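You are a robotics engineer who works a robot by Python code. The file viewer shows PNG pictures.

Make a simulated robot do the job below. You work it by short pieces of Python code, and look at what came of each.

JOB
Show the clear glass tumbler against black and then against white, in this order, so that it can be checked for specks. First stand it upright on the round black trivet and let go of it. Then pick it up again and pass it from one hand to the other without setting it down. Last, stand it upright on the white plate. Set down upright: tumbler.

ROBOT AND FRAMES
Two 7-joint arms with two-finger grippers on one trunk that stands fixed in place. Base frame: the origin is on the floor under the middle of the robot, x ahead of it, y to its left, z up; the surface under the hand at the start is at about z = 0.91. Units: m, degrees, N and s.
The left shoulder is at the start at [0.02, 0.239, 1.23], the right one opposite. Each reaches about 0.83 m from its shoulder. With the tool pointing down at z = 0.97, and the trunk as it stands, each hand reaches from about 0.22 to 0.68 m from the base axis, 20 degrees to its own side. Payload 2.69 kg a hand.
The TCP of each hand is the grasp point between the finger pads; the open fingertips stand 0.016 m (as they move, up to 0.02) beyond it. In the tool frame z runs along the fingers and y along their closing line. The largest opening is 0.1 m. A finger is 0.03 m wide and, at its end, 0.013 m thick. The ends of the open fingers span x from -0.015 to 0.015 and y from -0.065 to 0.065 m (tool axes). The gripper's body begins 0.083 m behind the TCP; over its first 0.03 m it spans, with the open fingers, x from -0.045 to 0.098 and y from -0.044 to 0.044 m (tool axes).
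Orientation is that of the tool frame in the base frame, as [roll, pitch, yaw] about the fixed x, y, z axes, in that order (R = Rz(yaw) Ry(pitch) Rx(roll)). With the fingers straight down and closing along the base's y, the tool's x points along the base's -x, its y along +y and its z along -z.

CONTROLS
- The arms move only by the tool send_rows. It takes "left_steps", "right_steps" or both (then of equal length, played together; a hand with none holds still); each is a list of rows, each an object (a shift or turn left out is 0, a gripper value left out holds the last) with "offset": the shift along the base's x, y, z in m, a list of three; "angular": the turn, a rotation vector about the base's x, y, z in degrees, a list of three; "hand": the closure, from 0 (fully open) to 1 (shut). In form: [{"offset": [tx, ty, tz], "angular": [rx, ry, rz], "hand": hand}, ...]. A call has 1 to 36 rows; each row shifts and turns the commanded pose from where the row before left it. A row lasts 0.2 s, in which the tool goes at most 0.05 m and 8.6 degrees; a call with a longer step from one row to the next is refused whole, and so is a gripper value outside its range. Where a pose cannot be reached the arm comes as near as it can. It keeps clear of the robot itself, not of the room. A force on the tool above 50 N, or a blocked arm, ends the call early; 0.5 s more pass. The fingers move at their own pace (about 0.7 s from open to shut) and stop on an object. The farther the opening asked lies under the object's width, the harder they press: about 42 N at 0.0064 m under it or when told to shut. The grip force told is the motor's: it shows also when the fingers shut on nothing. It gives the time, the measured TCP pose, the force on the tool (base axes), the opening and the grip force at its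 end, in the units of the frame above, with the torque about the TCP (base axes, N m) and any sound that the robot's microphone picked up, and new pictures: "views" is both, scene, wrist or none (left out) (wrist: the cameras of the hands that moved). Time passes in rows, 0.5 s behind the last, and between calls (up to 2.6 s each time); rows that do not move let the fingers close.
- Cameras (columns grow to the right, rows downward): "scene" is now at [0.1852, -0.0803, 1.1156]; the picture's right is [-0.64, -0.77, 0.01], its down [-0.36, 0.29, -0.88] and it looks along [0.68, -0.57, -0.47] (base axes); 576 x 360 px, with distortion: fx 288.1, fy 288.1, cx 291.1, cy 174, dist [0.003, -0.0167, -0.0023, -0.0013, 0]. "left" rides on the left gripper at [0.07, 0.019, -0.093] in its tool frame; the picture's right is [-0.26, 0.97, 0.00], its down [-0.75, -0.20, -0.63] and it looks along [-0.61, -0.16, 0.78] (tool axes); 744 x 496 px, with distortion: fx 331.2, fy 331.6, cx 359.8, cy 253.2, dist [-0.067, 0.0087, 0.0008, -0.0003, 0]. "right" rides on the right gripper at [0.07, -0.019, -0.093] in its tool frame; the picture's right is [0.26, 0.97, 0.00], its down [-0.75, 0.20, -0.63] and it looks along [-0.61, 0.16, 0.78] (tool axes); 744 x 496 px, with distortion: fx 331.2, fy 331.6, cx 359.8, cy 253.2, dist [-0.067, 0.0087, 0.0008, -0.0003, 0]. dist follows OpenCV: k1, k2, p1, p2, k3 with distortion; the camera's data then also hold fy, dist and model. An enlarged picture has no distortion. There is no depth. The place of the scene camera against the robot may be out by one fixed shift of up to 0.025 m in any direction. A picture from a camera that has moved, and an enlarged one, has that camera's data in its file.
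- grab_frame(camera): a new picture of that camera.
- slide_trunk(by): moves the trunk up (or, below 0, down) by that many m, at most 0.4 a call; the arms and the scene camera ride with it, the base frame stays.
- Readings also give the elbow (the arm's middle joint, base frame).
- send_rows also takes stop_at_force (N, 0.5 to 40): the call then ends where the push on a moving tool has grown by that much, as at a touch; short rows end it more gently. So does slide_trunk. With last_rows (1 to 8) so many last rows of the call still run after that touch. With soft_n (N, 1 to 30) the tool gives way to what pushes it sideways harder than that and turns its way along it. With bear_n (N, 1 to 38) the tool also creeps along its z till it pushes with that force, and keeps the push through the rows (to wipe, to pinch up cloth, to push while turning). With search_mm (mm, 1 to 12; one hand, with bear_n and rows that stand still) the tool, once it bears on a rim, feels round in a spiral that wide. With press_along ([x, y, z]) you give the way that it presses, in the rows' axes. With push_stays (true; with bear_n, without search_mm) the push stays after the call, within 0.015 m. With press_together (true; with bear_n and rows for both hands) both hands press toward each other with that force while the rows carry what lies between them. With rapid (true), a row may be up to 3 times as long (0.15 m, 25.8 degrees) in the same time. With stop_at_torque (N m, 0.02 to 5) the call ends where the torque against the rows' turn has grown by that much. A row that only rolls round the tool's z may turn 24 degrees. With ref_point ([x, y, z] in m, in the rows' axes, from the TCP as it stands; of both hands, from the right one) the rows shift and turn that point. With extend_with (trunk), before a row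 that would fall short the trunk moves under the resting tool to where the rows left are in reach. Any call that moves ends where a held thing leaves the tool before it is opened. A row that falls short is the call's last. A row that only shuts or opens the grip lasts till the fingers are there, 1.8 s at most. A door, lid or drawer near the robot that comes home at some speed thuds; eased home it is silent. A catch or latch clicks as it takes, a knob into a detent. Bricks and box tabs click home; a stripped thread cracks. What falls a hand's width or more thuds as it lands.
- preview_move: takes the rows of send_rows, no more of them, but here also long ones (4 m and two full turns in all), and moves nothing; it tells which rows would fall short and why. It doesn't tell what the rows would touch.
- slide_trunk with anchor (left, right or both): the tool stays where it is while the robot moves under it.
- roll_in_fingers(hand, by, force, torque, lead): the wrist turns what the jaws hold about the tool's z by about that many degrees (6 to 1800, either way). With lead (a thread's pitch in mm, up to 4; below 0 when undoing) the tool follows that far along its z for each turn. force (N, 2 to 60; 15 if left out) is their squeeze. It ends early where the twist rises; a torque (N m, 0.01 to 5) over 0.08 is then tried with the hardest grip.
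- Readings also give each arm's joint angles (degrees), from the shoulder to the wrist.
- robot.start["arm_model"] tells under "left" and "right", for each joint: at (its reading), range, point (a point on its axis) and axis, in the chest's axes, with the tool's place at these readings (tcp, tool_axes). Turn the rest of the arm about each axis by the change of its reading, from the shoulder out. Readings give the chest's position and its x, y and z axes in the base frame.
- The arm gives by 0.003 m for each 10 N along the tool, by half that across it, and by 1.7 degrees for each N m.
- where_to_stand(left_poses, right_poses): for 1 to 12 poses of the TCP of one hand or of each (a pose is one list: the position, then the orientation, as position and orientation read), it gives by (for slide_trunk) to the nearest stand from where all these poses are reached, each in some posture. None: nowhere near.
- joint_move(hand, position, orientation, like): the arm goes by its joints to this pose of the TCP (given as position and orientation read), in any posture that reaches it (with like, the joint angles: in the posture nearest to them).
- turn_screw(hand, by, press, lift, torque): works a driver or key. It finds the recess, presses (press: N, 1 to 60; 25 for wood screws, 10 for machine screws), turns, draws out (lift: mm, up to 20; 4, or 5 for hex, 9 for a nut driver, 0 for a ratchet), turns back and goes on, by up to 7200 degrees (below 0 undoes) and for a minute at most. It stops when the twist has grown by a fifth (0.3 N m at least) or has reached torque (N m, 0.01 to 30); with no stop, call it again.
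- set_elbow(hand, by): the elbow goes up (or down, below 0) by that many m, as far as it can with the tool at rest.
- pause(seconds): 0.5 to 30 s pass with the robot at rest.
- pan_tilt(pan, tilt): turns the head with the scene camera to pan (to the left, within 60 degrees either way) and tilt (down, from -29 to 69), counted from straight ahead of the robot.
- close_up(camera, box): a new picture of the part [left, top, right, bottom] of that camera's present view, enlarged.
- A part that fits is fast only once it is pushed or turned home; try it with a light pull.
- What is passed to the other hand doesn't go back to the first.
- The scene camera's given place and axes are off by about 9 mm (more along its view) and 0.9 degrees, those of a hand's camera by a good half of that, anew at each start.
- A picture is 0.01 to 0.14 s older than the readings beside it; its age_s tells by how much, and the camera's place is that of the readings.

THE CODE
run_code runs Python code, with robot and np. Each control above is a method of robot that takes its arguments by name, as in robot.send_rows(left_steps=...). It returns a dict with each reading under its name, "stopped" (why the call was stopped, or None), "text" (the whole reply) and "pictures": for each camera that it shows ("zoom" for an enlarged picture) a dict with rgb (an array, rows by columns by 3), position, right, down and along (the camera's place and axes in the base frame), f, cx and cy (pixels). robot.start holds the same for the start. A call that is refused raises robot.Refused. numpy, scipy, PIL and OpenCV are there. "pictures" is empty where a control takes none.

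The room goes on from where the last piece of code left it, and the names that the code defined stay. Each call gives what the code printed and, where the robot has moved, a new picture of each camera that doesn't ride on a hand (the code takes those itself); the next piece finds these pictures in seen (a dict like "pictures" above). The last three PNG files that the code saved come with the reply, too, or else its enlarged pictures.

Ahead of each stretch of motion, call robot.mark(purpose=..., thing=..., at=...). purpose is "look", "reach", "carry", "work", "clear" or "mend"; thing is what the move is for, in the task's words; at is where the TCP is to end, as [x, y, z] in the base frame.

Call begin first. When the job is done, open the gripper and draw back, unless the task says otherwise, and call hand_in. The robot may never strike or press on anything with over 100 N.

Request:
begin()

```text
The code runs in /workdir/runs/start0.
clock: 0.0
left_position: [0.4299, -0.0335, 1.1877]
left_orientation: [179.9, 0.0, -180.0]
left_wrist_force: [-0.1, 1.3, -1.1]
left_wrist_torque: [0.01, -0.02, 0.04]
left_opening: 0.1
left_grip_force: 0.1
left_joint angles: [148.8, -9.4, 41.3, 83.6, -15.8, -66.8, 46.5]
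left_elbow: [0.202, 0.1649, 1.4871]
right_position: [0.2992, -0.3422, 1.122]
right_orientation: [179.9, -1.1, -180.0]
right_wrist_force: [0.5, 0.4, 0.1]
right_wrist_torque: [0.02, 0.01, -0.02]
right_opening: 0.0997
right_grip_force: 0.1
right_joint angles: [171.9, -0.4, -23.3, 134.0, 5.9, -38.9, -27.7]
right_elbow: [0.0914, -0.2457, 1.5452]
trunk travel left (down, up): [-0.457, 0.233]
chest position: [0.0209, -0.0005, 1.2299]
chest axes: [[0.9999, -0.0001, -0.0172], [0.0001, 1.0, 0.0], [0.0172, 0.0, 0.9999]]
head pan, tilt: [-39.9, 27.1]
at 0 s; pictures: scene
```

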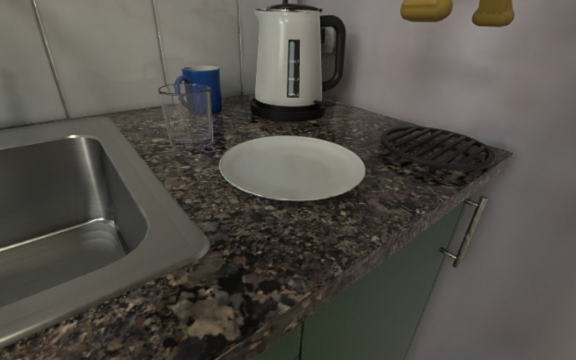

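```python
from PIL import Image
import json
print(robot.start.keys())
print(robot.start['arm_model'])
P={}
for c in ['scene','left','right']:
    r=robot.grab_frame(camera=c)
    p=r['pictures'][c]; P[c]=p
    print(c,{k:v for k,v in p.items() if k!='rgb'})
    im=Image.fromarray(p['rgb']); 
    if c=='scene': im=im.resize((1152,720),Image.LANCZOS)
    im.save(c+'0.png')
```

```text
dict_keys(['stopped', 'text', 'clock', 'left_position', 'left_orientation', 'left_wrist_force', 'left_wrist_torque', 'left_opening', 'left_grip_force', 'left_joint angles', 'left_elbow', 'right_position', 'right_orientation', 'right_wrist_force', 'right_wrist_torque', 'right_opening', 'right_grip_force', 'right_joint angles', 'right_elbow', 'trunk travel left (down, up)', 'chest position', 'chest axes', 'head pan, tilt', 'pictures', 'arm_model'])
{'left': {'at': [148.76, -9.38, 41.31, 83.63, -15.8, -66.77, 46.48], 'range': [[-66.0, 170.0], [-23.0, 147.0], [-147.0, 147.0], [2.0, 144.0], [-164.0, 164.0], [-115.0, 115.0], [-172.0, 172.0]], 'point': [[-0.0012, 0.1698, 0.0004], [-0.0012, 0.2389, 0.0004], [0.0469, 0.2231, 0.0828], [0.1767, 0.1671, 0.2612], [0.2509, 0.1011, 0.2522], [0.3816, -0.0336, 0.1766], [0.3835, -0.0335, 0.1216]], 'axis': [[0.0, -1.0, 0.0], [-0.8638, 0.0, 0.5038], [-0.4971, 0.1629, -0.8523], [0.6319, 0.7411, -0.2269], [-0.6462, 0.6654, 0.3738], [-0.7246, -0.6887, -0.0265], [-0.0345, -0.0022, 0.9994]], 'slides': [False, False, False, False, False, False, False], 'tcp': [0.3887, -0.0331, -0.0283], 'tool_axes': [[-0.9994, -0.0001, -0.0345], [-0.0001, 1.0, 0.0022], [0.0345, 0.0022, -0.9994]]}, 'right': {'at': [171.9, -0.42, -23.31, 133.97, 5.93, -38.92, -27.67], 'range': [[-66.0, 170.0], [-23.0, 147.0], [-147.0, 147.0], [2.0, 144.0], [-164.0, 164.0], [-115.0, 115.0], [-172.0, 172.0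]], 'point': [[-0.0012, -0.1697, 0.0004], [-0.0012, -0.2388, 0.0004], [0.0108, -0.238, 0.0964], [0.0657, -0.2481, 0.3171], [0.1414, -0.2837, 0.2627], [0.2568, -0.3423, 0.1071], [0.2577, -0.3422, 0.0521]], 'axis': [[0.0, -1.0, 0.0], [0.9923, 0.0, -0.1239], [0.1239, 0.0073, 0.9923], [0.3919, 0.9183, -0.0557], [0.5701, -0.2899, -0.7687], [-0.4643, -0.8856, -0.0104], [0.0177, 0.0024, -0.9998]], 'slides': [False, False, False, False, False, False, False], 'tcp': [0.2604, -0.3418, -0.0978], 'tool_axes': [[-0.9998, 0.0001, -0.0177], [0.0001, 1.0, 0.0024], [0.0177, 0.0024, -0.9998]]}}
scene {'position': array([ 0.1852, -0.0803,  1.1156]), 'right': array([-0.6413, -0.7673,  0.011 ]), 'down': array([-0.365 ,  0.2924, -0.8839]), 'along': array([ 0.675 , -0.5708, -0.4675]), 'f': 288.1, 'cx': 291.1, 'cy': 174.0, 'fy': 288.1, 'dist': array([ 0.003 , -0.0167, -0.0023, -0.0013,  0.    ]), 'model': 'radial', 'age_s': 0.034}
left {'position': array([ 0.3599, -0.0143,  1.2794]), 'right': array([0.2577, 0.9662, 0.0021]), 'down': array([ 0.7503, -0.2015,  0.6296]), 'along': array([ 0.6088, -0.1606, -0.7769]), 'f': 331.2, 'cx': 359.8, 'cy': 253.2, 'fy': 331.6, 'dist': array([-0.067 ,  0.0087,  0.0008, -0.0003,  0.    ]), 'model': 'radial', 'age_s': 0.041}
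right {'position': array([ 0.2295, -0.3613,  1.2148]), 'right': array([-0.2565,  0.9665,  0.0063]), 'down': array([0.7603, 0.1978, 0.6189]), 'along': array([ 0.5969,  0.1635, -0.7855]), 'f': 331.2, 'cx': 359.8, 'cy': 253.2, 'fy': 331.6, 'dist': array([-0.067 ,  0.0087,  0.0008, -0.0003,  0.    ]), 'model': 'radial', 'age_s': 0.025}
at 0 s; pictures: scene0.png, left0.png, right0.png
```

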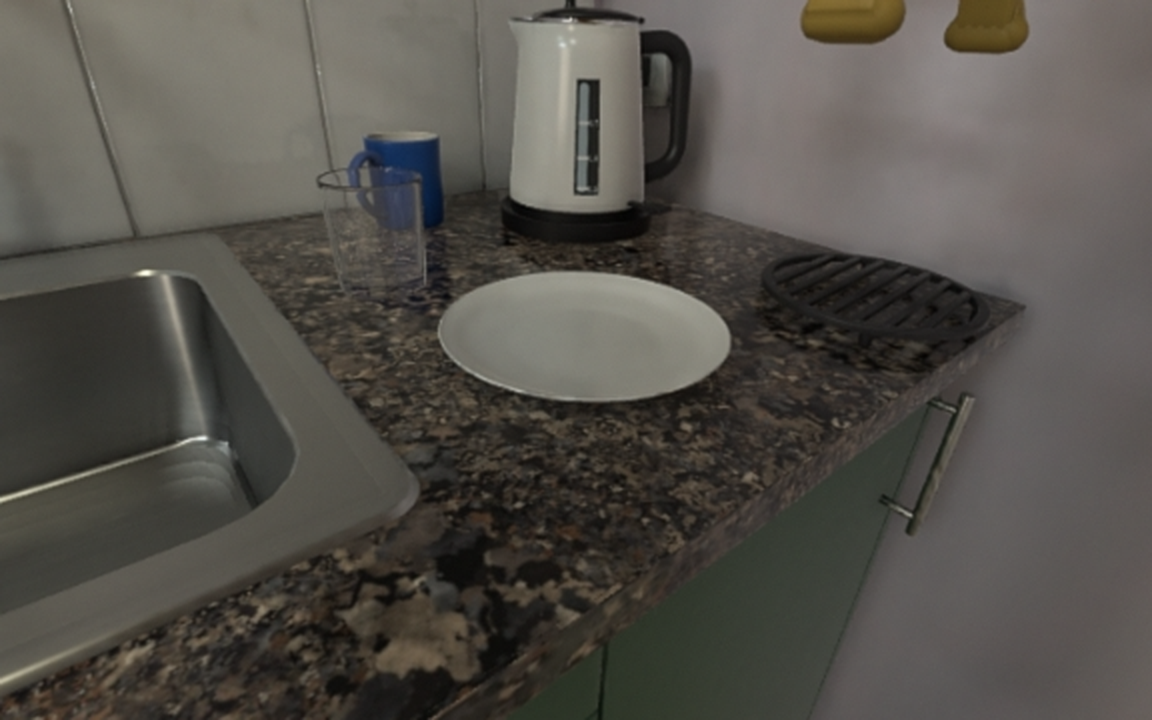

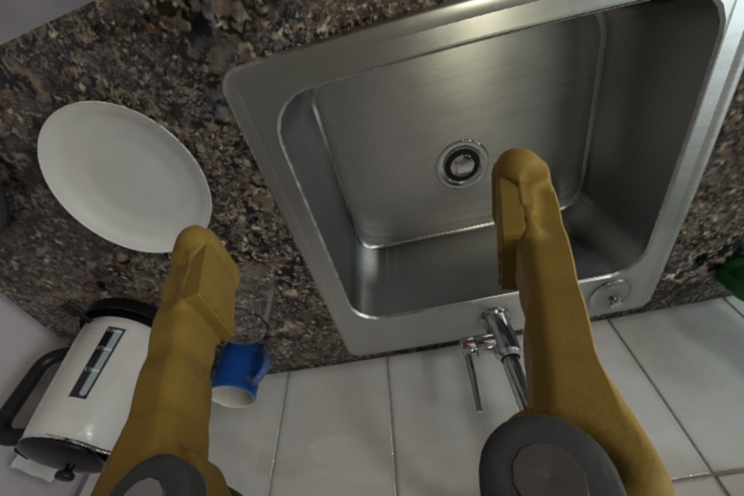

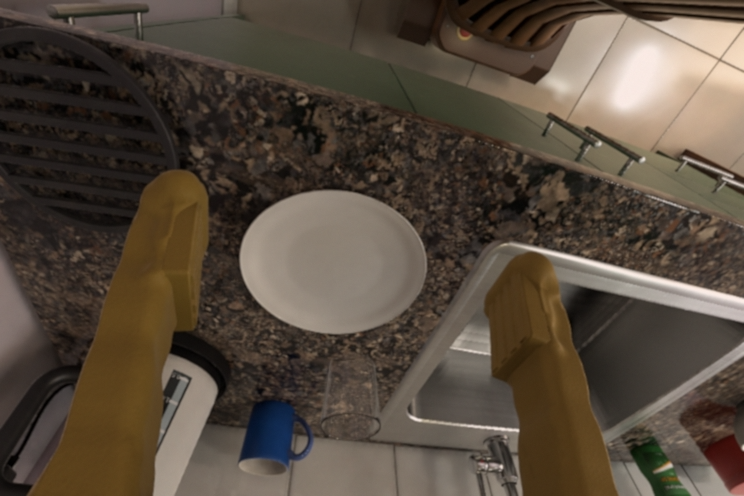

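```python
Z={}
def zoom(cam,box,name):
    r=robot.close_up(camera=cam,box=box)
    p=r['pictures']['zoom']; Z[name]=p
    Image.fromarray(p['rgb']).save(name+'.png')
    print(name,p['rgb'].shape,{k:v for k,v in p.items() if k!='rgb'})
    return p
zoom('scene',[140,70,240,165],'zs')
zoom('right',[295,345,410,455],'zr')
zoom('left',[195,250,305,360],'zl')
```

```text
zs (358, 576, 3) {'position': array([ 0.1852, -0.0803,  1.1156]), 'right': array([-0.6413, -0.7673,  0.011 ]), 'down': array([-0.365 ,  0.2924, -0.8839]), 'along': array([ 0.675 , -0.5708, -0.4675]), 'f': 1089.0, 'cx': 669.2, 'cy': 391.7, 'age_s': 0.034}
zr (500, 744, 3) {'position': array([ 0.2295, -0.3613,  1.2148]), 'right': array([-0.2565,  0.9665,  0.0063]), 'down': array([0.7603, 0.1978, 0.6189]), 'along': array([ 0.5969,  0.1635, -0.7855]), 'f': 1443.9, 'cx': 404.3, 'cy': -401.4, 'age_s': 0.025}
zl (500, 744, 3) {'position': array([ 0.3599, -0.0143,  1.2794]), 'right': array([0.2577, 0.9662, 0.0021]), 'down': array([ 0.7503, -0.2015,  0.6296]), 'along': array([ 0.6088, -0.1606, -0.7769]), 'f': 1475.3, 'cx': 869.7, 'cy': 14.6, 'age_s': 0.041}
at 0 s; pictures: zs.png, zr.png, zl.png
```

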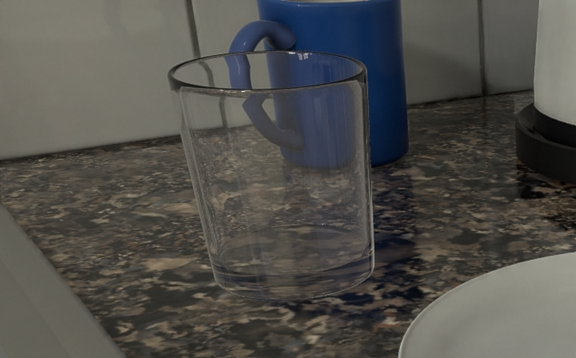

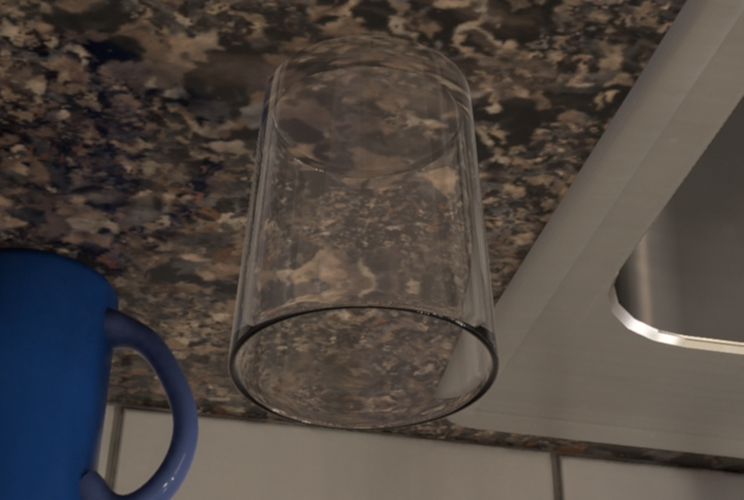

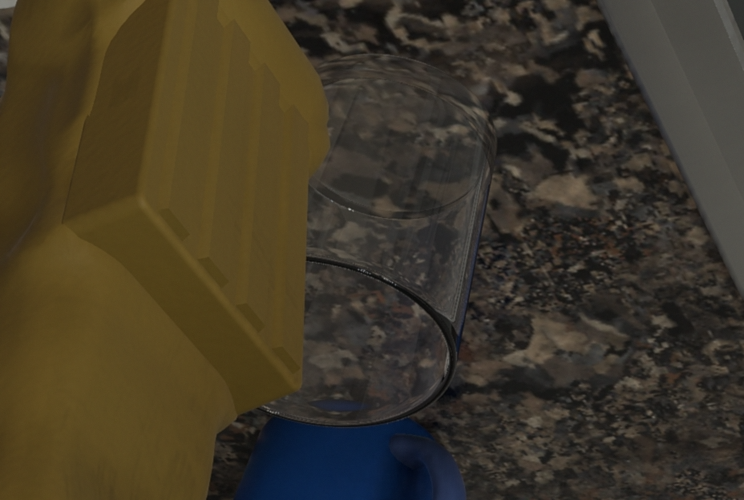

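```python
import cv2
from scipy.optimize import least_squares
from scipy.spatial.transform import Rotation as Rot
def ray(p,u,v):
    if 'dist' in p and p.get('dist') is not None:
        K=np.array([[p['f'],0,p['cx']],[0,p.get('fy',p['f']),p['cy']],[0,0,1]])
        x,y=cv2.undistortPointsIter(np.array([[[u,v]]],float),K,np.array(p['dist']),None,None,(3,50,1e-9))[0,0]
    else:
        x,y=(u-p['cx'])/p['f'],(v-p['cy'])/p['f']
    d=x*np.array(p['right'])+y*np.array(p['down'])+np.array(p['along'])
    return np.array(p['position']),d/np.linalg.norm(d)
def onz(p,u,v,z):
    o,d=ray(p,u,v); return o+d*(z-o[2])/d[2]
def proj(p,X):
    X=np.atleast_2d(X)-p['position']
    c=np.stack([X@p['right'],X@p['down'],X@p['along']],1)
    K=np.array([[p['f'],0,p['cx']],[0,p.get('fy',p['f']),p['cy']],[0,0,1]])
    d=p.get('dist'); d=np.zeros(5) if d is None else np.array(d)
    return cv2.projectPoints(c,np.zeros(3),np.zeros(3),K,d)[0][:,0]
def tri(obs):
    A=np.zeros((3,3));b=np.zeros(3);L=[]
    for p,u,v in obs:
        o,d=ray(p,u,v);M=np.eye(3)-np.outer(d,d);A+=M;b+=M@o;L.append((o,M))
    X=np.linalg.solve(A,b)
    return X,[round(float(np.linalg.norm(M@(X-o))),4) for o,M in L]
def circ(c,r,n=360):
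    t=np.linspace(0,2*np.pi,n);return np.stack([c[0]+r*np.cos(t),c[1]+r*np.sin(t),c[2]+0*t],1)
def fitc(obs,x0,fixz=None):
    def f(x):
        res=[]
        for p,pts in obs:
            q=proj(p,circ([x[0],x[1],fixz if fixz else x[2]],x[3],2000))
            for uv in pts: res.append(np.min(np.linalg.norm(q-uv,axis=1))/p['f']*1000)
        return np.array(res)
    s=least_squares(f,x0,x_scale=0.01,diff_step=1e-4);return s.x.round(4),np.abs(s.fun).mean().round(2)
rs=[(168,76),(367,69),(270,93),(265,51),(200,90),(340,85),(200,58),(335,55)]
rr=[(229,365),(498,360),(365,306),(365,430),(270,321),(460,321),(270,410),(460,408)]
rl=[(458,355),(345,426),(310,257),(400,284),(420,411),(440,316),(280,416)]
print('rim all',fitc([(Z['zs'],rs),(Z['zr'],rr),(Z['zl'],rl)],[.62,-.27,1.01,.04]))
print('rim hands',fitc([(Z['zr'],rr),(Z['zl'],rl)],[.62,-.27,1.01,.04]))
print('rim s+l',fitc([(Z['zs'],rs),(Z['zl'],rl)],[.62,-.27,1.01,.04]))
print('rim s+r',fitc([(Z['zs'],rs),(Z['zr'],rr)],[.62,-.27,1.01,.04]))
zoom('scene',[365,105,520,195],'ts')
zoom('right',[0,10,230,250],'tr')
zoom('scene',[205,120,380,215],'ps')
```

```text
rim all (array([ 0.6465, -0.2523,  1.02  ,  0.0406]), np.float64(9.97))
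rim hands (array([ 0.6459, -0.2527,  1.0201,  0.0406]), np.float64(14.39))
rim s+l (array([ 0.6341, -0.2448,  1.0223,  0.0385]), np.float64(1.86))
rim s+r (array([ 0.6674, -0.257 ,  1.0166,  0.0409]), np.float64(2.24))
ts (358, 576, 3) {'position': array([ 0.1852, -0.0803,  1.1156]), 'right': array([-0.6413, -0.7673,  0.011 ]), 'down': array([-0.365 ,  0.2924, -0.8839]), 'along': array([ 0.675 , -0.5708, -0.4675]), 'f': 1056.7, 'cx': -271.1, 'cy': 266.2, 'age_s': 0.034}
tr (500, 744, 3) {'position': array([ 0.2295, -0.3613,  1.2148]), 'right': array([-0.2565,  0.9665,  0.0063]), 'down': array([0.7603, 0.1978, 0.6189]), 'along': array([ 0.5969,  0.1635, -0.7855]), 'f': 617.2, 'cx': 813.8, 'cy': 506.4, 'age_s': 0.025}
ps (358, 576, 3) {'position': array([ 0.1852, -0.0803,  1.1156]), 'right': array([-0.6413, -0.7673,  0.011 ]), 'down': array([-0.365 ,  0.2924, -0.8839]), 'along': array([ 0.675 , -0.5708, -0.4675]), 'f': 947.8, 'cx': 283.0, 'cy': 200.1, 'age_s': 0.034}
at 0 s; pictures: ts.png, tr.png, ps.png
```

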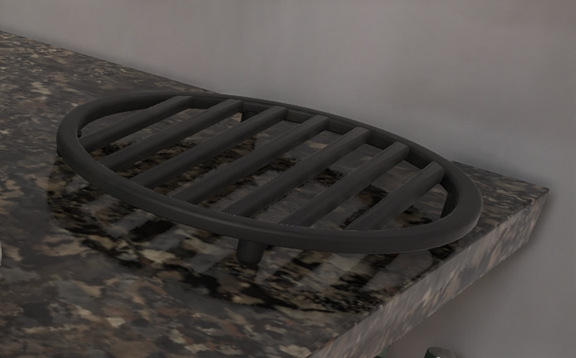

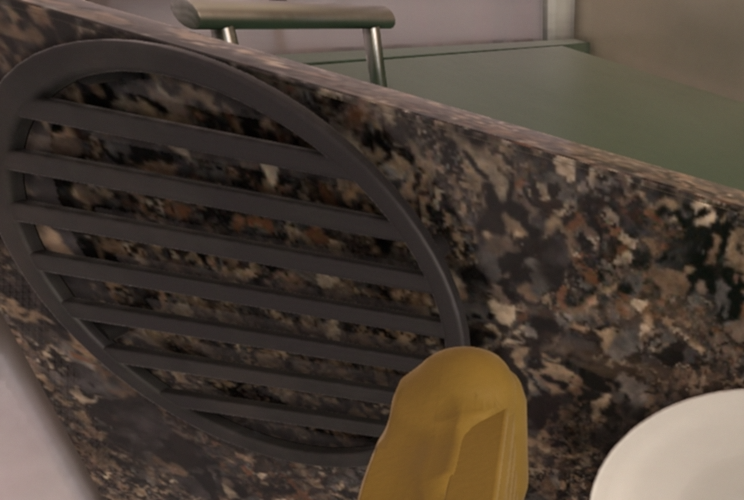

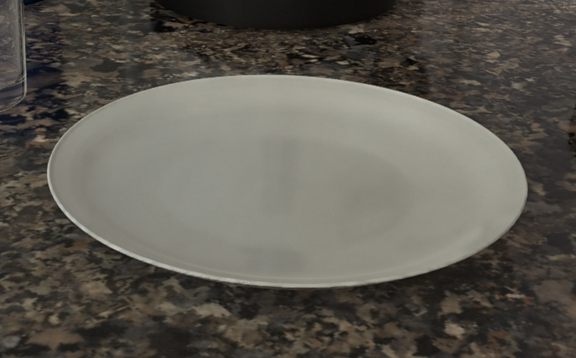

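```python
pls=[(47,175),(527,190),(260,75),(310,287),(120,97),(440,104),(120,251),(470,256),(200,277),(400,279),(190,80),(360,82)]
plr=[(240,258),(427,262),(330,190),(335,334),(270,206),(395,209),(268,310),(400,314)]
pll=[(38,150),(88,101),(212,200),(155,253),(150,119),(195,160),(60,202),(100,237)]
for o in [[(Z['ps'],pls),(P['right'],plr),(P['left'],pll)],[(P['right'],plr),(P['left'],pll)],[(Z['ps'],pls),(P['right'],plr)],[(Z['ps'],pls),(P['left'],pll)]]:
    print(fitc(o,[.47,-.33,.93,.1]))
def ortho(p,z,xr=(0.2,0.9),yr=(-0.8,0.1),s=1000):
    xs=np.arange(xr[1],xr[0],-1/s);ys=np.arange(yr[1],yr[0],-1/s)
    X,Y=np.meshgrid(xs,ys,indexing='ij')
    W=np.stack([X.ravel(),Y.ravel(),np.full(X.size,z)],1)
    q=proj(p,W).astype(np.float32)
    D=W-p['position'];dep=D@p['along']
    bad=(dep<=0)|(np.hypot(D@p['right'],D@p['down'])>1.7*dep)
    q[bad]=-10
    q=q.reshape(X.shape+(2,))
    return cv2.remap(p['rgb'],q[...,0],q[...,1],cv2.INTER_LINEAR)
for c in P:
    o=ortho(P[c],0.91)
    o=np.clip(255*(o/255.)**0.7,0,255).astype(np.uint8)
    Image.fromarray(o).save('o_'+c+'.png')
```

```text
(array([ 0.4679, -0.323 ,  0.9401,  0.1015]), np.float64(6.46))
(array([ 0.4667, -0.3229,  0.9421,  0.1006]), np.float64(8.3))
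(array([ 0.4742, -0.3246,  0.9373,  0.1038]), np.float64(3.22))
(array([ 0.4605, -0.3175,  0.9439,  0.0984]), np.float64(3.46))
at 0 s; pictures: o_scene.png, o_left.png, o_right.png
```

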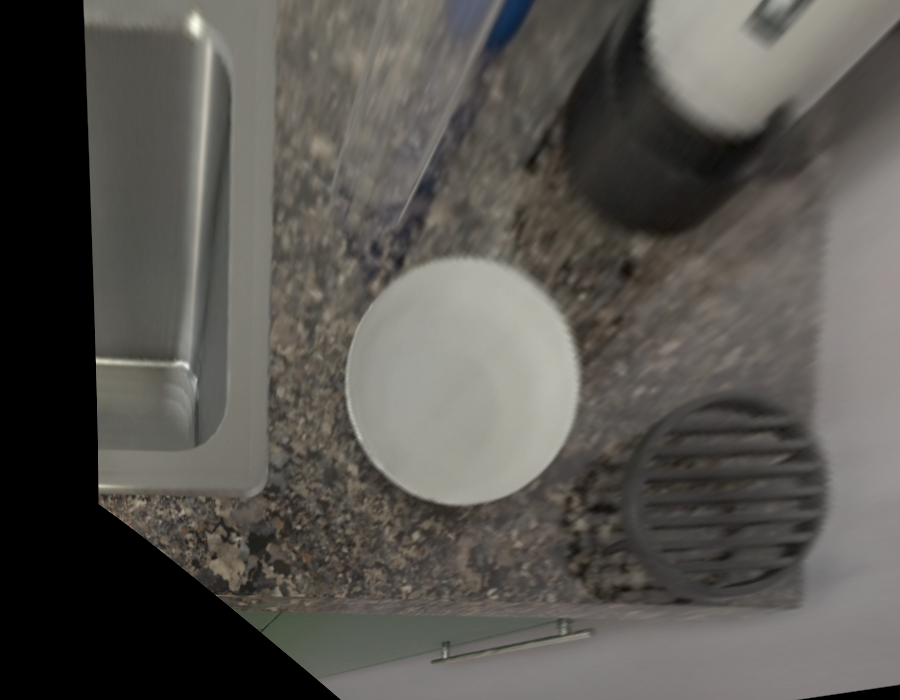

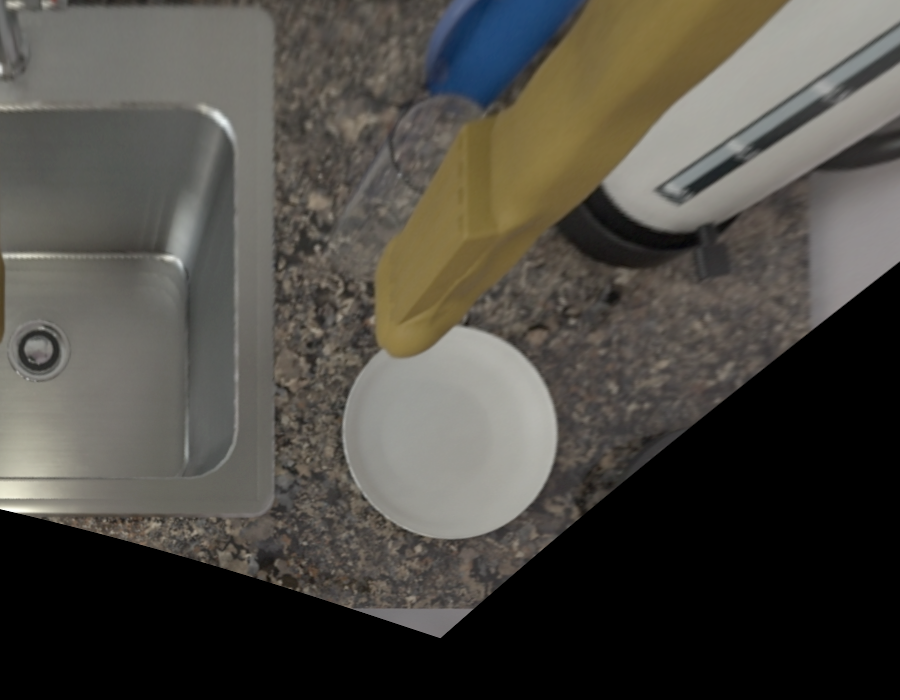

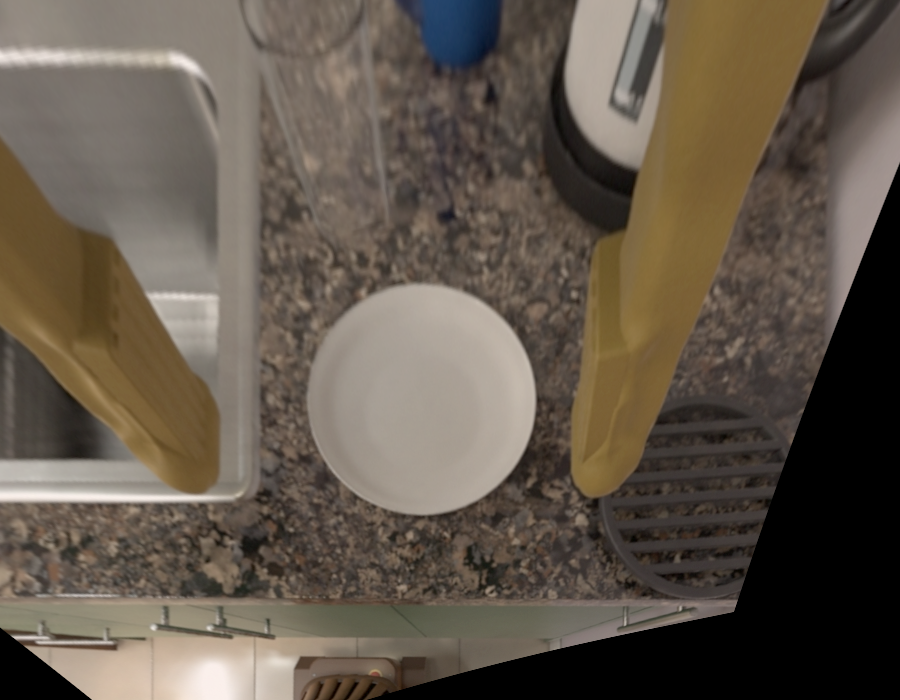

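```python
zoom('left',[120,210,280,370],'fl1')
zoom('left',[450,135,610,305],'fl2')
zoom('scene',[385,0,530,60],'fs')
```

```text
fl1 (500, 744, 3) {'position': array([ 0.3599, -0.0143,  1.2794]), 'right': array([0.2577, 0.9662, 0.0021]), 'down': array([ 0.7503, -0.2015,  0.6296]), 'along': array([ 0.6088, -0.1606, -0.7769]), 'f': 995.5, 'cx': 868.3, 'cy': 134.9, 'age_s': 0.041}
fl2 (500, 744, 3) {'position': array([ 0.3599, -0.0143,  1.2794]), 'right': array([0.2577, 0.9662, 0.0021]), 'down': array([ 0.7503, -0.2015,  0.6296]), 'along': array([ 0.6088, -0.1606, -0.7769]), 'f': 931.8, 'cx': -125.3, 'cy': 349.2, 'age_s': 0.041}
fs (358, 576, 3) {'position': array([ 0.1852, -0.0803,  1.1156]), 'right': array([-0.6413, -0.7673,  0.011 ]), 'down': array([-0.365 ,  0.2924, -0.8839]), 'along': array([ 0.675 , -0.5708, -0.4675]), 'f': 1111.9, 'cx': -362.7, 'cy': 738.4, 'age_s': 0.034}
at 0 s; pictures: fl1.png, fl2.png, fs.png
```

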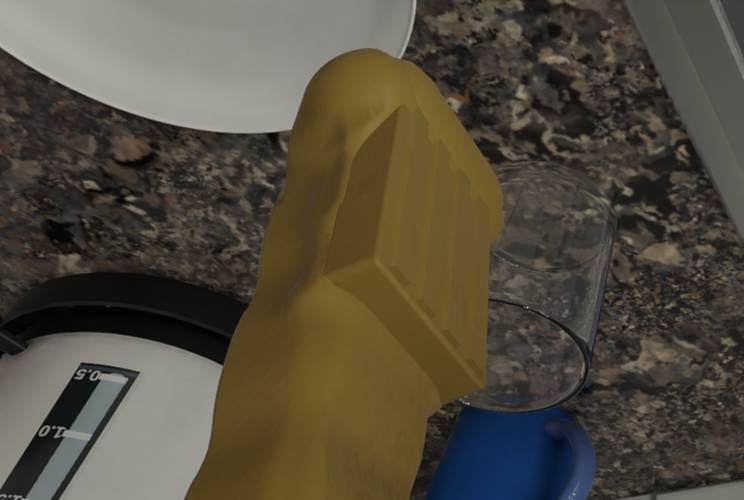

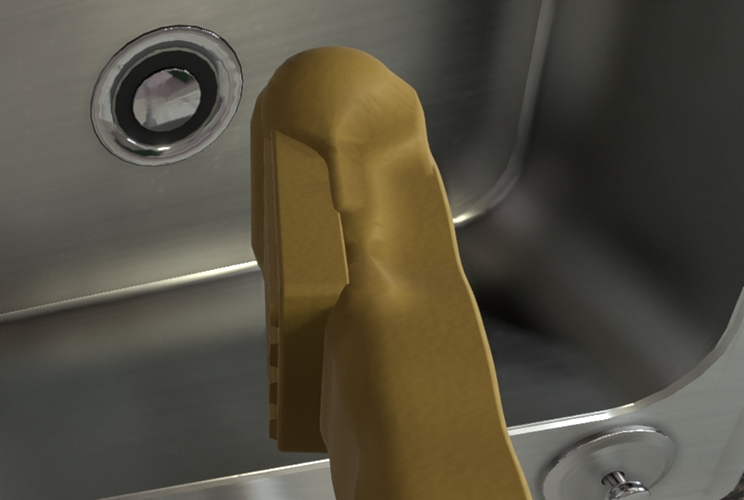

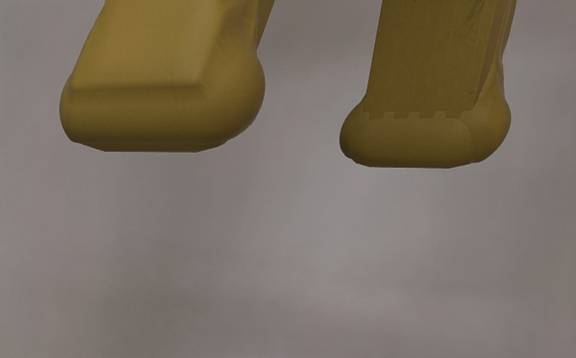

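```python
def Rof(o): return Rot.from_euler('xyz',o,degrees=True).as_matrix()
RL=Rof(robot.start['left_orientation']);pL=np.array(robot.start['left_position'])
def symtri(a,b):
    o1,d1=ray(Z['fl1'],*a);o2,d2=ray(Z['fl2'],*b)
    o1=RL.T@(o1-pL);d1=RL.T@d1;o2=RL.T@(o2-pL);d2=RL.T@d2
    S=np.array([1,-1,1]);o1=o1*S;d1=d1*S
    A=np.zeros((3,3));bb=np.zeros(3)
    for o,d in[(o1,d1),(o2,d2)]:
        M=np.eye(3)-np.outer(d,d);A+=M;bb+=M@o
    X=np.linalg.solve(A,bb);return X.round(4),np.linalg.norm(M@(X-o2)).round(4)
print('pad tip near',symtri((403,106),(277,131)))
print('pad rear near',symtri((375,258),(281,296)))
print('pad rear far',symtri((484,388),(279,450)))
# hi-res ortho mosaics
T={'scene':[], 'left':[], 'right':[]}
boxes={'scene':[[100,200,330,350],[230,170,450,310],[100,100,260,230],[220,90,400,200]],
 'left':[[0,0,260,170],[130,100,330,280],[0,190,200,330],[220,230,370,380]],
 'right':[[150,50,400,220],[380,90,640,260],[180,200,420,420],[380,200,520,380],[0,220,150,380]]}
for c in boxes:
    for b in boxes[c]:
        T[c].append(robot.close_up(camera=c,box=b)['pictures']['zoom'])
def og(p): 
    return cv2.cvtColor(ortho(p,0.912),cv2.COLOR_RGB2GRAY).astype(np.float32)
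O={}
for c in T:
    acc=np.zeros_like(og(T[c][0]))
    for p in T[c]:
        o=og(p);m=cv2.erode((o>0).astype(np.uint8),np.ones((7,7)))>0;acc[m]=o[m]
    O[c]=acc
Image.fromarray(np.clip(np.hstack([O[c] for c in O])*2,0,255).astype(np.uint8)).save('mos.png')
def hp(a): return cv2.GaussianBlur(a,(0,0),1.2)-cv2.GaussianBlur(a,(0,0),8)
H={c:hp(O[c]) for c in O}
M=[]
for a,b in [('right','left'),('right','scene'),('left','scene')]:
    n=0
    for i in range(60,590,20):
        for j in range(60,830,20):
            w=18;s=35
            if O[a][i-w:i+w+1,j-w:j+w+1].min()<=0: continue
            if j<295 and i<530: continue
            if np.hypot(i-410,j-440)<150: continue
            t=H[a][i-w:i+w+1,j-w:j+w+1]
            if t.std()<3: continue
            r=cv2.matchTemplate(H[b][i-w-s:i+w+s+1,j-w-s:j+w+s+1],t,cv2.TM_CCOEFF_NORMED)
            _,mx,_,(x,y)=cv2.minMaxLoc(r)
            r2=r.copy();r2[max(0,y-5):y+6,max(0,x-5):x+6]=0
            if mx>0.65 and r2.max()<mx-0.25 and 0<x<2*s and 0<y<2*s:
                dx=0.5*(r[y,x-1]-r[y,x+1])/(r[y,x-1]-2*mx+r[y,x+1]);dy=0.5*(r[y-1,x]-r[y+1,x])/(r[y-1,x]-2*mx+r[y+1,x])
                M.append((a,b,np.array([0.9-i/1000,0.1-j/1000,.912]),np.array([0.9-(i+y+dy-s)/1000,0.1-(j+x+dx-s)/1000,.912])));n+=1
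    print(a,b,n,np.mean([m[3]-m[2] for m in M[-n:]],0))
```

```text
pad tip near (array([ 0.018 ,  0.0483, -0.0033]), np.float64(0.0001))
pad rear near (array([ 0.0186,  0.04  , -0.0296]), np.float64(0.0003))
pad rear far (array([-0.0012,  0.0403, -0.0289]), np.float64(0.0001))
right left 116 [-0.01899334 -0.00065078  0.        ]
right scene 197 [-0.00089249 -0.00591034  0.        ]
left scene 107 [ 0.0159124  -0.00464643  0.        ]
at 0 s; pictures: none, as the robot has not moved
```

```python
def corr(p,x):
    q=dict(p);Rm=Rot.from_rotvec(x[3:6]).as_matrix()
    B=np.stack([p['right'],p['down'],p['along']],1)
    q['position']=p['position']+B@x[:3]
    B2=B@Rm;q['right'],q['down'],q['along']=B2.T
    return q
cams=['scene','left','right']
def camdir(p,X):
    B=np.stack([p['right'],p['down'],p['along']],1);d=np.linalg.solve(B,X-p['position']);return d/np.linalg.norm(d)
MM=[(cams.index(a),cams.index(b),camdir(P[a],A),camdir(P[b],B)) for a,b,A,B in M]
ia=np.array([m[0] for m in MM]);ib=np.array([m[1] for m in MM]);da=np.array([m[2] for m in MM]);db=np.array([m[3] for m in MM])
def cres(p,pts,c,r):
    out=[]
    for uv in pts:
        X=onz(p,*uv,c[2]);e=np.hypot(*(X[:2]-c[:2]))-r
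        g=[np.hypot(*(onz(p,uv[0]+a,uv[1]+b,c[2])[:2]-c[:2]))-r-e for a,b in((.5,0),(0,.5))]
        out.append(e/np.hypot(*g)*.5/p['f'])
    return out
bs=[(214,281),(240,296),(290,302),(340,294),(372,274)]
br=[(280,62),(320,38),(372,31),(420,40),(460,68)]
tvs=[(67,132),(110,180),(200,211),(300,230),(400,234),(455,220),(467,196),(430,156),(350,122),(260,101),(170,94),(100,103)] # ring top centre line
tvr=[(120,55),(40,75),(5,160),(30,260),(95,345),(180,412),(290,450),(455,330),(420,245),(350,160),(270,100),(190,66)]
def F(x):
    C=[x[6*i:6*i+6] for i in range(3)];zc=x[18]
    Q=[corr(P[c],C[i]) for i,c in enumerate(cams)]
    Os=np.array([q['position'] for q in Q]);Bs=np.array([np.stack([q['right'],q['down'],q['along']],1) for q in Q])
    def hit(i,d):
        D=np.einsum('nij,nj->ni',Bs[i],d);o=Os[i];return o+D*((zc-o[:,2])/D[:,2])[:,None]
    r=list(((hit(ia,da)-hit(ib,db))[:,:2]/0.0015).ravel())
    g=x[19:23];pl=x[23:27];tv=x[28:32]
    for p,i,pts,c,rad,s in [(Z['zs'],0,rs,g[:3],g[3],.002),(Z['zl'],1,rl,g[:3],g[3],.002),(Z['zr'],2,rr,g[:3],g[3],.002),
        (Z['ps'],0,pls,pl[:3],pl[3],.002),(P['left'],1,pll,pl[:3],pl[3],.004),(P['right'],2,plr,pl[:3],pl[3],.004),
        (Z['zs'],0,bs,np.r_[g[:2],zc],x[27],.004),(Z['zr'],2,br,np.r_[g[:2],zc],x[27],.004),
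        (Z['ts'],0,tvs,tv[:3],tv[3],.005),(Z['tr'],2,tvr,tv[:3],tv[3],.012)]:
        r+=list(np.array(cres(corr(p,C[i]),pts,c,rad))/s)
    for i,s in enumerate([1,.6,.6]):
        r+=list(C[i][:3]/(0.006*s))+list(C[i][3:]/np.radians(0.6*s))
    return np.array(r)
x0=np.r_[np.zeros(18),.912,.646,-.252,1.02,.04,.468,-.323,.94,.1,.036,.38,-.57,.935,.085]
S=least_squares(F,x0,loss='soft_l1',x_scale=.01);x=S.x
np.set_printoptions(precision=4,suppress=True,linewidth=150)
sd=np.sqrt(np.diag(np.linalg.inv(S.jac.T@S.jac)))
print(x[:18].reshape(3,6));print('z',x[18],'glass',x[19:23],x[27],'plate',x[23:27],'trivet',x[28:32]);print(sd[18:]);print(np.abs(S.fun).mean(),S.fun[2*len(MM):].round(1))
CC={c:x[6*i:6*i+6].copy() for i,c in enumerate(cams)}
Q={c:corr(P[c],CC[c]) for c in cams}
print('mug rim',tri([(Q['scene'],201,68),(Q['right'],263,466),(Q['left'],232,397)]))
print('kettle knob',tri([(Q['scene'],285,0),(Q['left'],65,474)]))
print('corner',onz(Q['scene'],513,153,x[18]),onz(Q['scene'],345,104,x[18]),'back',onz(Q['scene'],130,111,x[18]))
```

```text
[[ 0.0038 -0.0879  0.005  -0.0051  0.0022 -0.027 ]
 [-0.1295 -0.1397 -0.0024 -0.0027  0.0011  0.0039]
 [ 0.2407  0.0264  0.0516  0.0044  0.0003 -0.001 ]]
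z 1.1886902615127222 glass [ 0.2238 -0.1138  1.1898  0.0005] 0.00041933303092987106 plate [ 0.2215 -0.1146  1.1889  0.0012] trivet [ 0.2205 -0.1175  1.1889  0.001 ]
[0.0099 0.0107 0.0095 0.0098 0.0003 0.0101 0.0096 0.0099 0.0009 0.0003 0.0099 0.0103 0.0099 0.0007]
0.2354052505324253 [ -0.1   0.4   0.4   0.5   0.5   0.6   0.5   0.2   0.2  -0.2  -0.3   0.1  -0.3   0.1   0.   -0.2  -0.2  -0.9   0.7  -0.1   0.3  -0.1  -0.5   0.2
   0.   -0.5  -0.2   0.9  -0.   -0.2   0.1   0.1   0.3   0.1  -0.1   0.2   0.2   0.5  -0.   -0.5  -0.3  -0.2   0.5  -0.6  -0.5  -0.1   0.3   0.3
   0.2  -0.7  -0.5   0.3  -0.4   0.1   0.2  -0.1  -0.1   0.2   0.2   0.1  -0.3   0.1   0.6  -0.1  -0.3  -0.1   0.1  -0.1   0.1   0.1   0.1   0.
  -0.2   0.1   0.1  -0.7   0.1   0.3   0.5  -0.5  -0.2  -0.2   0.    0.2   0.2   0.6 -14.6   0.8  -0.5   0.2  -2.6 -36.  -38.8  -0.7  -0.4   0.2
   0.6  66.9   7.3  14.3   0.7   0.   -0.2]
mug rim (array([ 0.2257, -0.115 ,  1.1898]), [0.0, 0.0, 0.0])
kettle knob (array([ 0.2246, -0.1169,  1.1915]), [0.0, 0.0])
corner [ 0.2194 -0.1191  1.1887] [ 0.2241 -0.119   1.1887] back [ 0.2268 -0.1133  1.1887]
at 0 s; pictures: none, as the robot has not moved
```

```python
def F(x):
    C=[x[6*i:6*i+6] for i in range(3)];zc=x[18]
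    Q=[corr(P[c],C[i]) for i,c in enumerate(cams)]
    Os=np.array([q['position'] for q in Q]);Bs=np.array([np.stack([q['right'],q['down'],q['along']],1) for q in Q])
    D=np.einsum('nij,nj->ni',Bs[ia],da);o=Os[ia];X=o+D*((zc-o[:,2])/D[:,2])[:,None]
    e=np.einsum('nji,nj->ni',Bs[ib],X-Os[ib]);e/=np.linalg.norm(e,axis=1)[:,None]
    r=list(((e-db)/0.003).ravel())
    g=x[19:23];pl=x[23:27];tv=x[28:32]
    for p,i,pts,c,rad,s in [(Z['zs'],0,rs,g[:3],g[3],.002),(Z['zl'],1,rl,g[:3],g[3],.002),(Z['zr'],2,rr,g[:3],g[3],.002),
        (Z['ps'],0,pls,pl[:3],pl[3],.002),(P['left'],1,pll,pl[:3],pl[3],.004),(P['right'],2,plr,pl[:3],pl[3],.004),
        (Z['zs'],0,bs,np.r_[g[:2],zc],x[27],.004),(Z['zr'],2,br,np.r_[g[:2],zc],x[27],.004),
        (Z['ts'],0,tvs,tv[:3],tv[3],.005),(Z['tr'],2,tvr,tv[:3],tv[3],.012)]:
        r+=list(np.array(cres(corr(p,C[i]),pts,c,rad))/s)
    for i,s in enumerate([1,.6,.6]):
        r+=list(C[i][:3]/(0.006*s))+list(C[i][3:]/np.radians(0.6*s))
    return np.array(r)
S=least_squares(F,x0,x_scale=.01);x=S.x
sd=np.sqrt(np.diag(np.linalg.inv(S.jac.T@S.jac)))
print(x[:18].reshape(3,6));print('z',x[18],'glass',x[19:23],x[27],'plate',x[23:27],'trivet',x[28:32]);print(sd[18:]);print(np.abs(S.fun).mean(),S.fun[3*len(MM):].round(1))
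X0=x.copy()
CC={c:x[6*i:6*i+6].copy() for i,c in enumerate(cams)}
Q={c:corr(P[c],CC[c]) for c in cams}
print('mug rim',tri([(Q['scene'],201,68),(Q['right'],263,466),(Q['left'],232,397)]))
print('kettle knob',tri([(Q['scene'],285,0),(Q['left'],65,474)]))
print('corner',onz(Q['scene'],513,153,x[18]),onz(Q['scene'],345,104,x[18]),'back',onz(Q['scene'],130,111,x[18]))
```

```text
[[-0.0022 -0.0019 -0.     -0.0105  0.016  -0.0237]
 [ 0.0006 -0.0041 -0.0001 -0.0084 -0.0024  0.0067]
 [-0.0024  0.0025 -0.0005  0.027   0.024   0.013 ]]
z 0.9212219348106008 glass [ 0.6484 -0.2538  1.0116  0.0387] 0.03440869562335542 plate [ 0.4598 -0.3199  0.9409  0.0993] trivet [ 0.3765 -0.569   0.9373  0.0841]
[0.0045 0.0054 0.003  0.0036 0.0006 0.0035 0.0032 0.0043 0.0013 0.001  0.0034 0.0061 0.0046 0.0014]
1.0277130625936113 [ 1.   0.5  0.4  0.2  0.8  0.6  0.4  0.  -0.5 -2.9  3.2  2.5 -3.5  1.5 -2.2  3.  -1.6 -4.   2.3 -0.6 -4.   1.9  1.3  0.7  0.9 -0.8 -0.5  0.6  0.2
 -0.   0.  -0.1 -0.  -0.3 -0.2 -0.8  0.7 -0.7 -1.7 -0.2 -0.6 -1.4 -0.9  1.1  0.3 -0.9  0.8  1.1 -0.9 -0.2  1.   0.7 -0.2  0.2  0.2 -0.1 -0.1 -0.1
 -0.2 -0.3 -0.2  0.3  0.8 -0.  -0.3  0.1  0.7  0.9  0.6  0.3  0.2 -0.  -0.2 -0.2  0.1 -0.8 -0.2 -0.   0.3 -0.3 -0.1 -0.6 -0.5 -0.3 -0.3 -0.4 -0.3
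 -0.  -1.   1.5 -2.3  0.2 -1.1 -0.  -1.3 -0.4  1.1 -0.7  0.7 -0.1  4.3  3.8  2.1]
mug rim (array([ 0.8077, -0.3547,  1.0127]), [0.0015, 0.0017, 0.0001])
kettle knob (array([ 0.7143, -0.5068,  1.1488]), [0.0021, 0.0021])
corner [ 0.2845 -0.6906  0.9212] [ 0.6732 -0.6851  0.9212] back [ 0.8916 -0.2159  0.9212]
at 0 s; pictures: none, as the robot has not moved
```

```python
for it in range(3):
    e=np.linalg.norm(S.fun[:3*len(ia)].reshape(-1,3),axis=1)
    print(np.percentile(e,[25,50,75,90,95,99,100]))
    k=e<max(1.0,3*np.median(e))
    ia,ib,da,db=ia[k],ib[k],da[k],db[k]
    S=least_squares(F,x,x_scale=.01);x=S.x
sd=np.sqrt(np.diag(np.linalg.inv(S.jac.T@S.jac)))
print(len(ia));print(x[:18].reshape(3,6));print('z',x[18],'glass',x[19:23],x[27],'plate',x[23:27],'trivet',x[28:32]);print(sd[18:]);print(np.abs(S.fun).mean(),S.fun[3*len(ia):].round(1))
X0=x.copy()
CC={c:x[6*i:6*i+6].copy() for i,c in enumerate(cams)}
Q={c:corr(P[c],CC[c]) for c in cams}
print('mug rim',tri([(Q['scene'],201,68),(Q['right'],263,466),(Q['left'],232,397)]))
print('kettle knob',tri([(Q['scene'],285,0),(Q['left'],65,474)]))
print('corner',onz(Q['scene'],513,153,x[18]),onz(Q['scene'],345,104,x[18]),'back',onz(Q['scene'],130,111,x[18]))
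```

```text
[ 0.5729  0.8614  1.512   3.8501  5.6618 33.2789 49.9361]
[0.056  0.0966 0.1526 0.2242 0.2863 0.7948 1.2832]
[0.0555 0.0962 0.1525 0.2194 0.279  0.4709 0.9484]
345
[[ 0.004  -0.0025  0.0057 -0.0022  0.0043 -0.0245]
 [ 0.0007  0.0035 -0.005  -0.0071  0.0018  0.0044]
 [ 0.0018 -0.0038  0.0046  0.0059  0.0019  0.0024]]
z 0.9226067211430292 glass [ 0.6544 -0.2573  1.0136  0.0396] 0.03485175609686554 plate [ 0.4627 -0.324   0.9427  0.0994] trivet [ 0.3798 -0.5681  0.9405  0.0842]
[0.0045 0.0056 0.0031 0.0036 0.0006 0.0036 0.0033 0.0043 0.0013 0.001  0.0035 0.0062 0.0046 0.0014]
0.08843066334466072 [-0.7  0.8  0.8  0.4  0.7  1.   0.3  0.2  0.4 -0.3 -0.1  0.3 -0.2  0.4 -0.2 -0.3 -0.2 -1.3  0.9 -0.4 -0.1 -0.1 -0.2 -0.4  0.1 -0.2  0.   0.9  0.1
 -0.3  0.4  0.1  0.6  0.3  0.1 -0.6 -0.4  0.5  0.2 -0.7 -0.4 -0.5  0.5 -0.6  0.  -0.1  0.5  0.3  0.4 -0.7  0.   0.1 -0.5  0.1  0.2  0.1 -0.2  0.1
  0.2  0.1 -0.1  0.   0.6 -0.1 -0.3 -0.1  0.1 -0.3  0.1  0.2  0.2  0.1 -0.1  0.2  0.3 -0.7  0.1  0.2  0.4 -0.5 -0.3 -0.3 -0.   0.3  0.2  0.7 -0.4
  1.  -0.2  0.4 -2.3  0.2  1.  -1.4 -1.1  0.3  0.7  0.5 -1.1  1.3  0.9  0.3  0.4]
mug rim (array([ 0.8184, -0.3581,  1.0165]), [0.0008, 0.0008, 0.0004])
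kettle knob (array([ 0.7273, -0.5163,  1.1531]), [0.0024, 0.0024])
corner [ 0.2923 -0.6931  0.9226] [ 0.6869 -0.6946  0.9226] back [ 0.9073 -0.219   0.9226]
at 0 s; pictures: none, as the robot has not moved
```

```python
robot.mark(purpose="look",thing="free space above the counter",at=list(robot.start['right_position']))
r=robot.pan_tilt(pan=-30,tilt=-22)
U=r['pictures']['scene']
print(r['text'])
Image.fromarray(U['rgb']).resize((1152,720),Image.LANCZOS).save('up.png')
```

```text
clock: 1.6
left_position: [0.4292, -0.0326, 1.1868]
left_orientation: [179.8, -0.1, -180.0]
left_wrist_force: [0.1, -0.6, 0.5]
left_wrist_torque: [-0.03, -0.01, -0.04]
left_opening: 0.1
left_grip_force: 0.2
left_joint angles: [148.8, -9.3, 41.2, 83.8, -15.8, -66.7, 46.4]
left_elbow: [0.202, 0.1649, 1.4871]
right_position: [0.2995, -0.341, 1.1207]
right_orientation: [179.8, -1.1, -180.0]
right_wrist_force: [0.4, -0.5, 0.3]
right_wrist_torque: [0.02, 0.01, 0.03]
right_opening: 0.0997
right_grip_force: 0.0
right_joint angles: [171.8, -0.4, -23.2, 134.1, 6.0, -38.7, -27.6]
right_elbow: [0.0921, -0.2497, 1.5448]
trunk travel left (down, up): [-0.457, 0.233]
chest position: [0.0209, -0.0005, 1.2299]
chest axes: [[0.9999, -0.0001, -0.0172], [0.0001, 1.0, 0.0], [0.0172, 0.0, 0.9999]]
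head pan, tilt: [-30.0, -22.0]
at 2 s; pictures: scene, up.png
```

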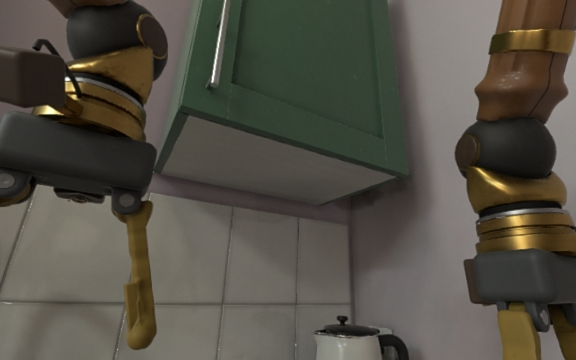

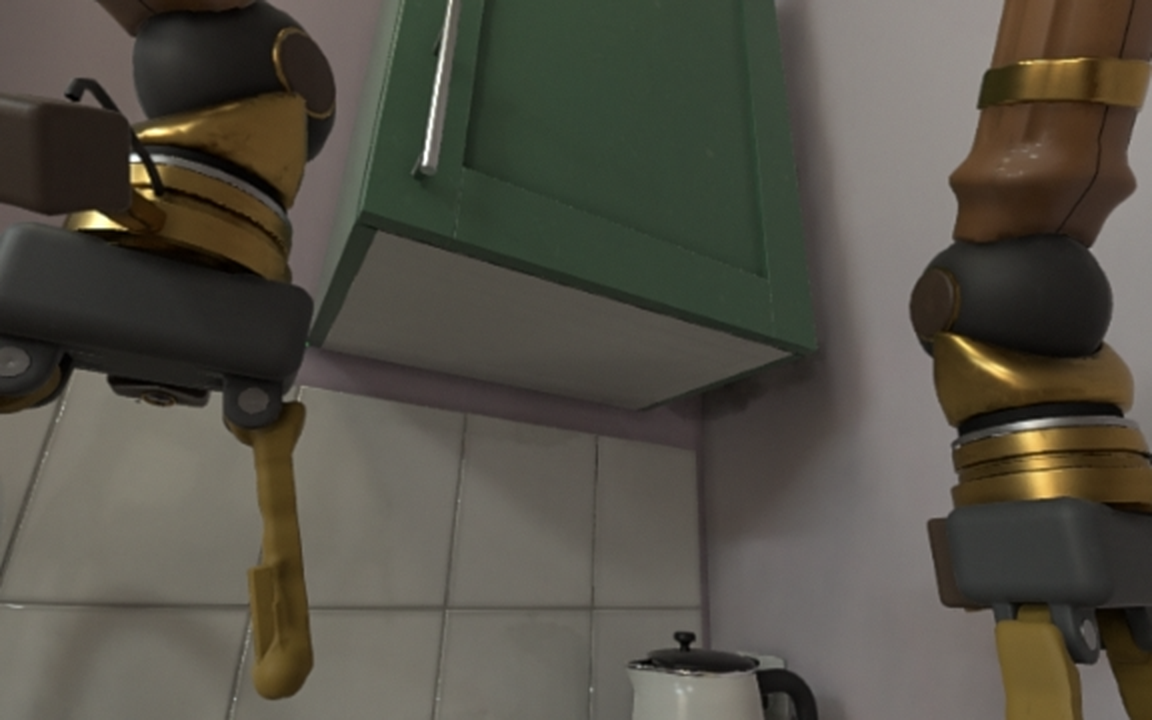

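```python
Uc=corr(U,CC['scene'])
def onx(p,u,v,x):
    o,d=ray(p,u,v); return o+d*(x-o[0])/d[0]
b=onx(Uc,155,172.5,.907);print('cab back',b,'front',onz(Uc,181,107,b[2]),onz(Uc,408,176,b[2]))
last=r
zf=zoom('scene',[90,180,190,358],'ff')
zoom('scene',[0,0,220,220],'fg')
AM=robot.start['arm_model']
CH=np.array(robot.start['chest axes']).T;CP=np.array(robot.start['chest position'])
LEAN=Rot.from_rotvec([0,0.0172,0]).as_matrix()
def fk(h,q,dz=0):
    m=AM[h];R=np.eye(3);t=np.zeros(3);pts=[]
    for i in range(7):
        a=np.array(m['axis'][i]);a=a/np.linalg.norm(a);p=np.array(m['point'][i])
        pts.append(R@p+t)
        Ri=Rot.from_rotvec(a*np.radians(q[i]-m['at'][i])).as_matrix()
        t=R@(p-Ri@p)+t;R=R@Ri
    W=lambda v:LEAN@(CP+[0,0,dz]+CH@v)
    return W(R@np.array(m['tcp'])+t),LEAN@CH@R@np.array(m['tool_axes']).T,np.array([W(p) for p in pts])
for h in['left','right']:
    p,R,pts=fk(h,last[h+'_joint angles']);print(p,Rot.from_matrix(R).as_euler('xyz',degrees=True),pts[[1,3,5]])
```

```text
cab back [ 0.907  -0.1025  1.4664] front [ 0.5849 -0.0995  1.4664] [ 0.5843 -0.5993  1.4664]
ff (358, 576, 3) {'position': array([ 0.1856, -0.0546,  1.2225]), 'right': array([-0.4998, -0.8661,  0.0086]), 'down': array([ 0.308 , -0.187 , -0.9328]), 'along': array([ 0.8095, -0.4636,  0.3602]), 'f': 570.6, 'cx': 589.2, 'cy': -12.1, 'age_s': 0.032}
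fg (358, 576, 3) {'position': array([ 0.1856, -0.0546,  1.2225]), 'right': array([-0.4998, -0.8661,  0.0086]), 'down': array([ 0.308 , -0.187 , -0.9328]), 'along': array([ 0.8095, -0.4636,  0.3602]), 'f': 459.0, 'cx': 502.5, 'cy': 282.8, 'age_s': 0.032}
[ 0.4296 -0.0325  1.1873] [ 179.8287   -0.0141 -179.99  ] [[ 0.0409  0.2384  1.2298]
 [ 0.2276  0.1671  1.4845]
 [ 0.4296 -0.0332  1.3924]]
[ 0.2988 -0.3417  1.1217] [179.8404  -0.9621 179.9601] [[ 0.0408 -0.2393  1.2298]
 [ 0.1192 -0.2487  1.5439]
 [ 0.3023 -0.3422  1.3266]]
at 2 s; pictures: ff.png, fg.png
```

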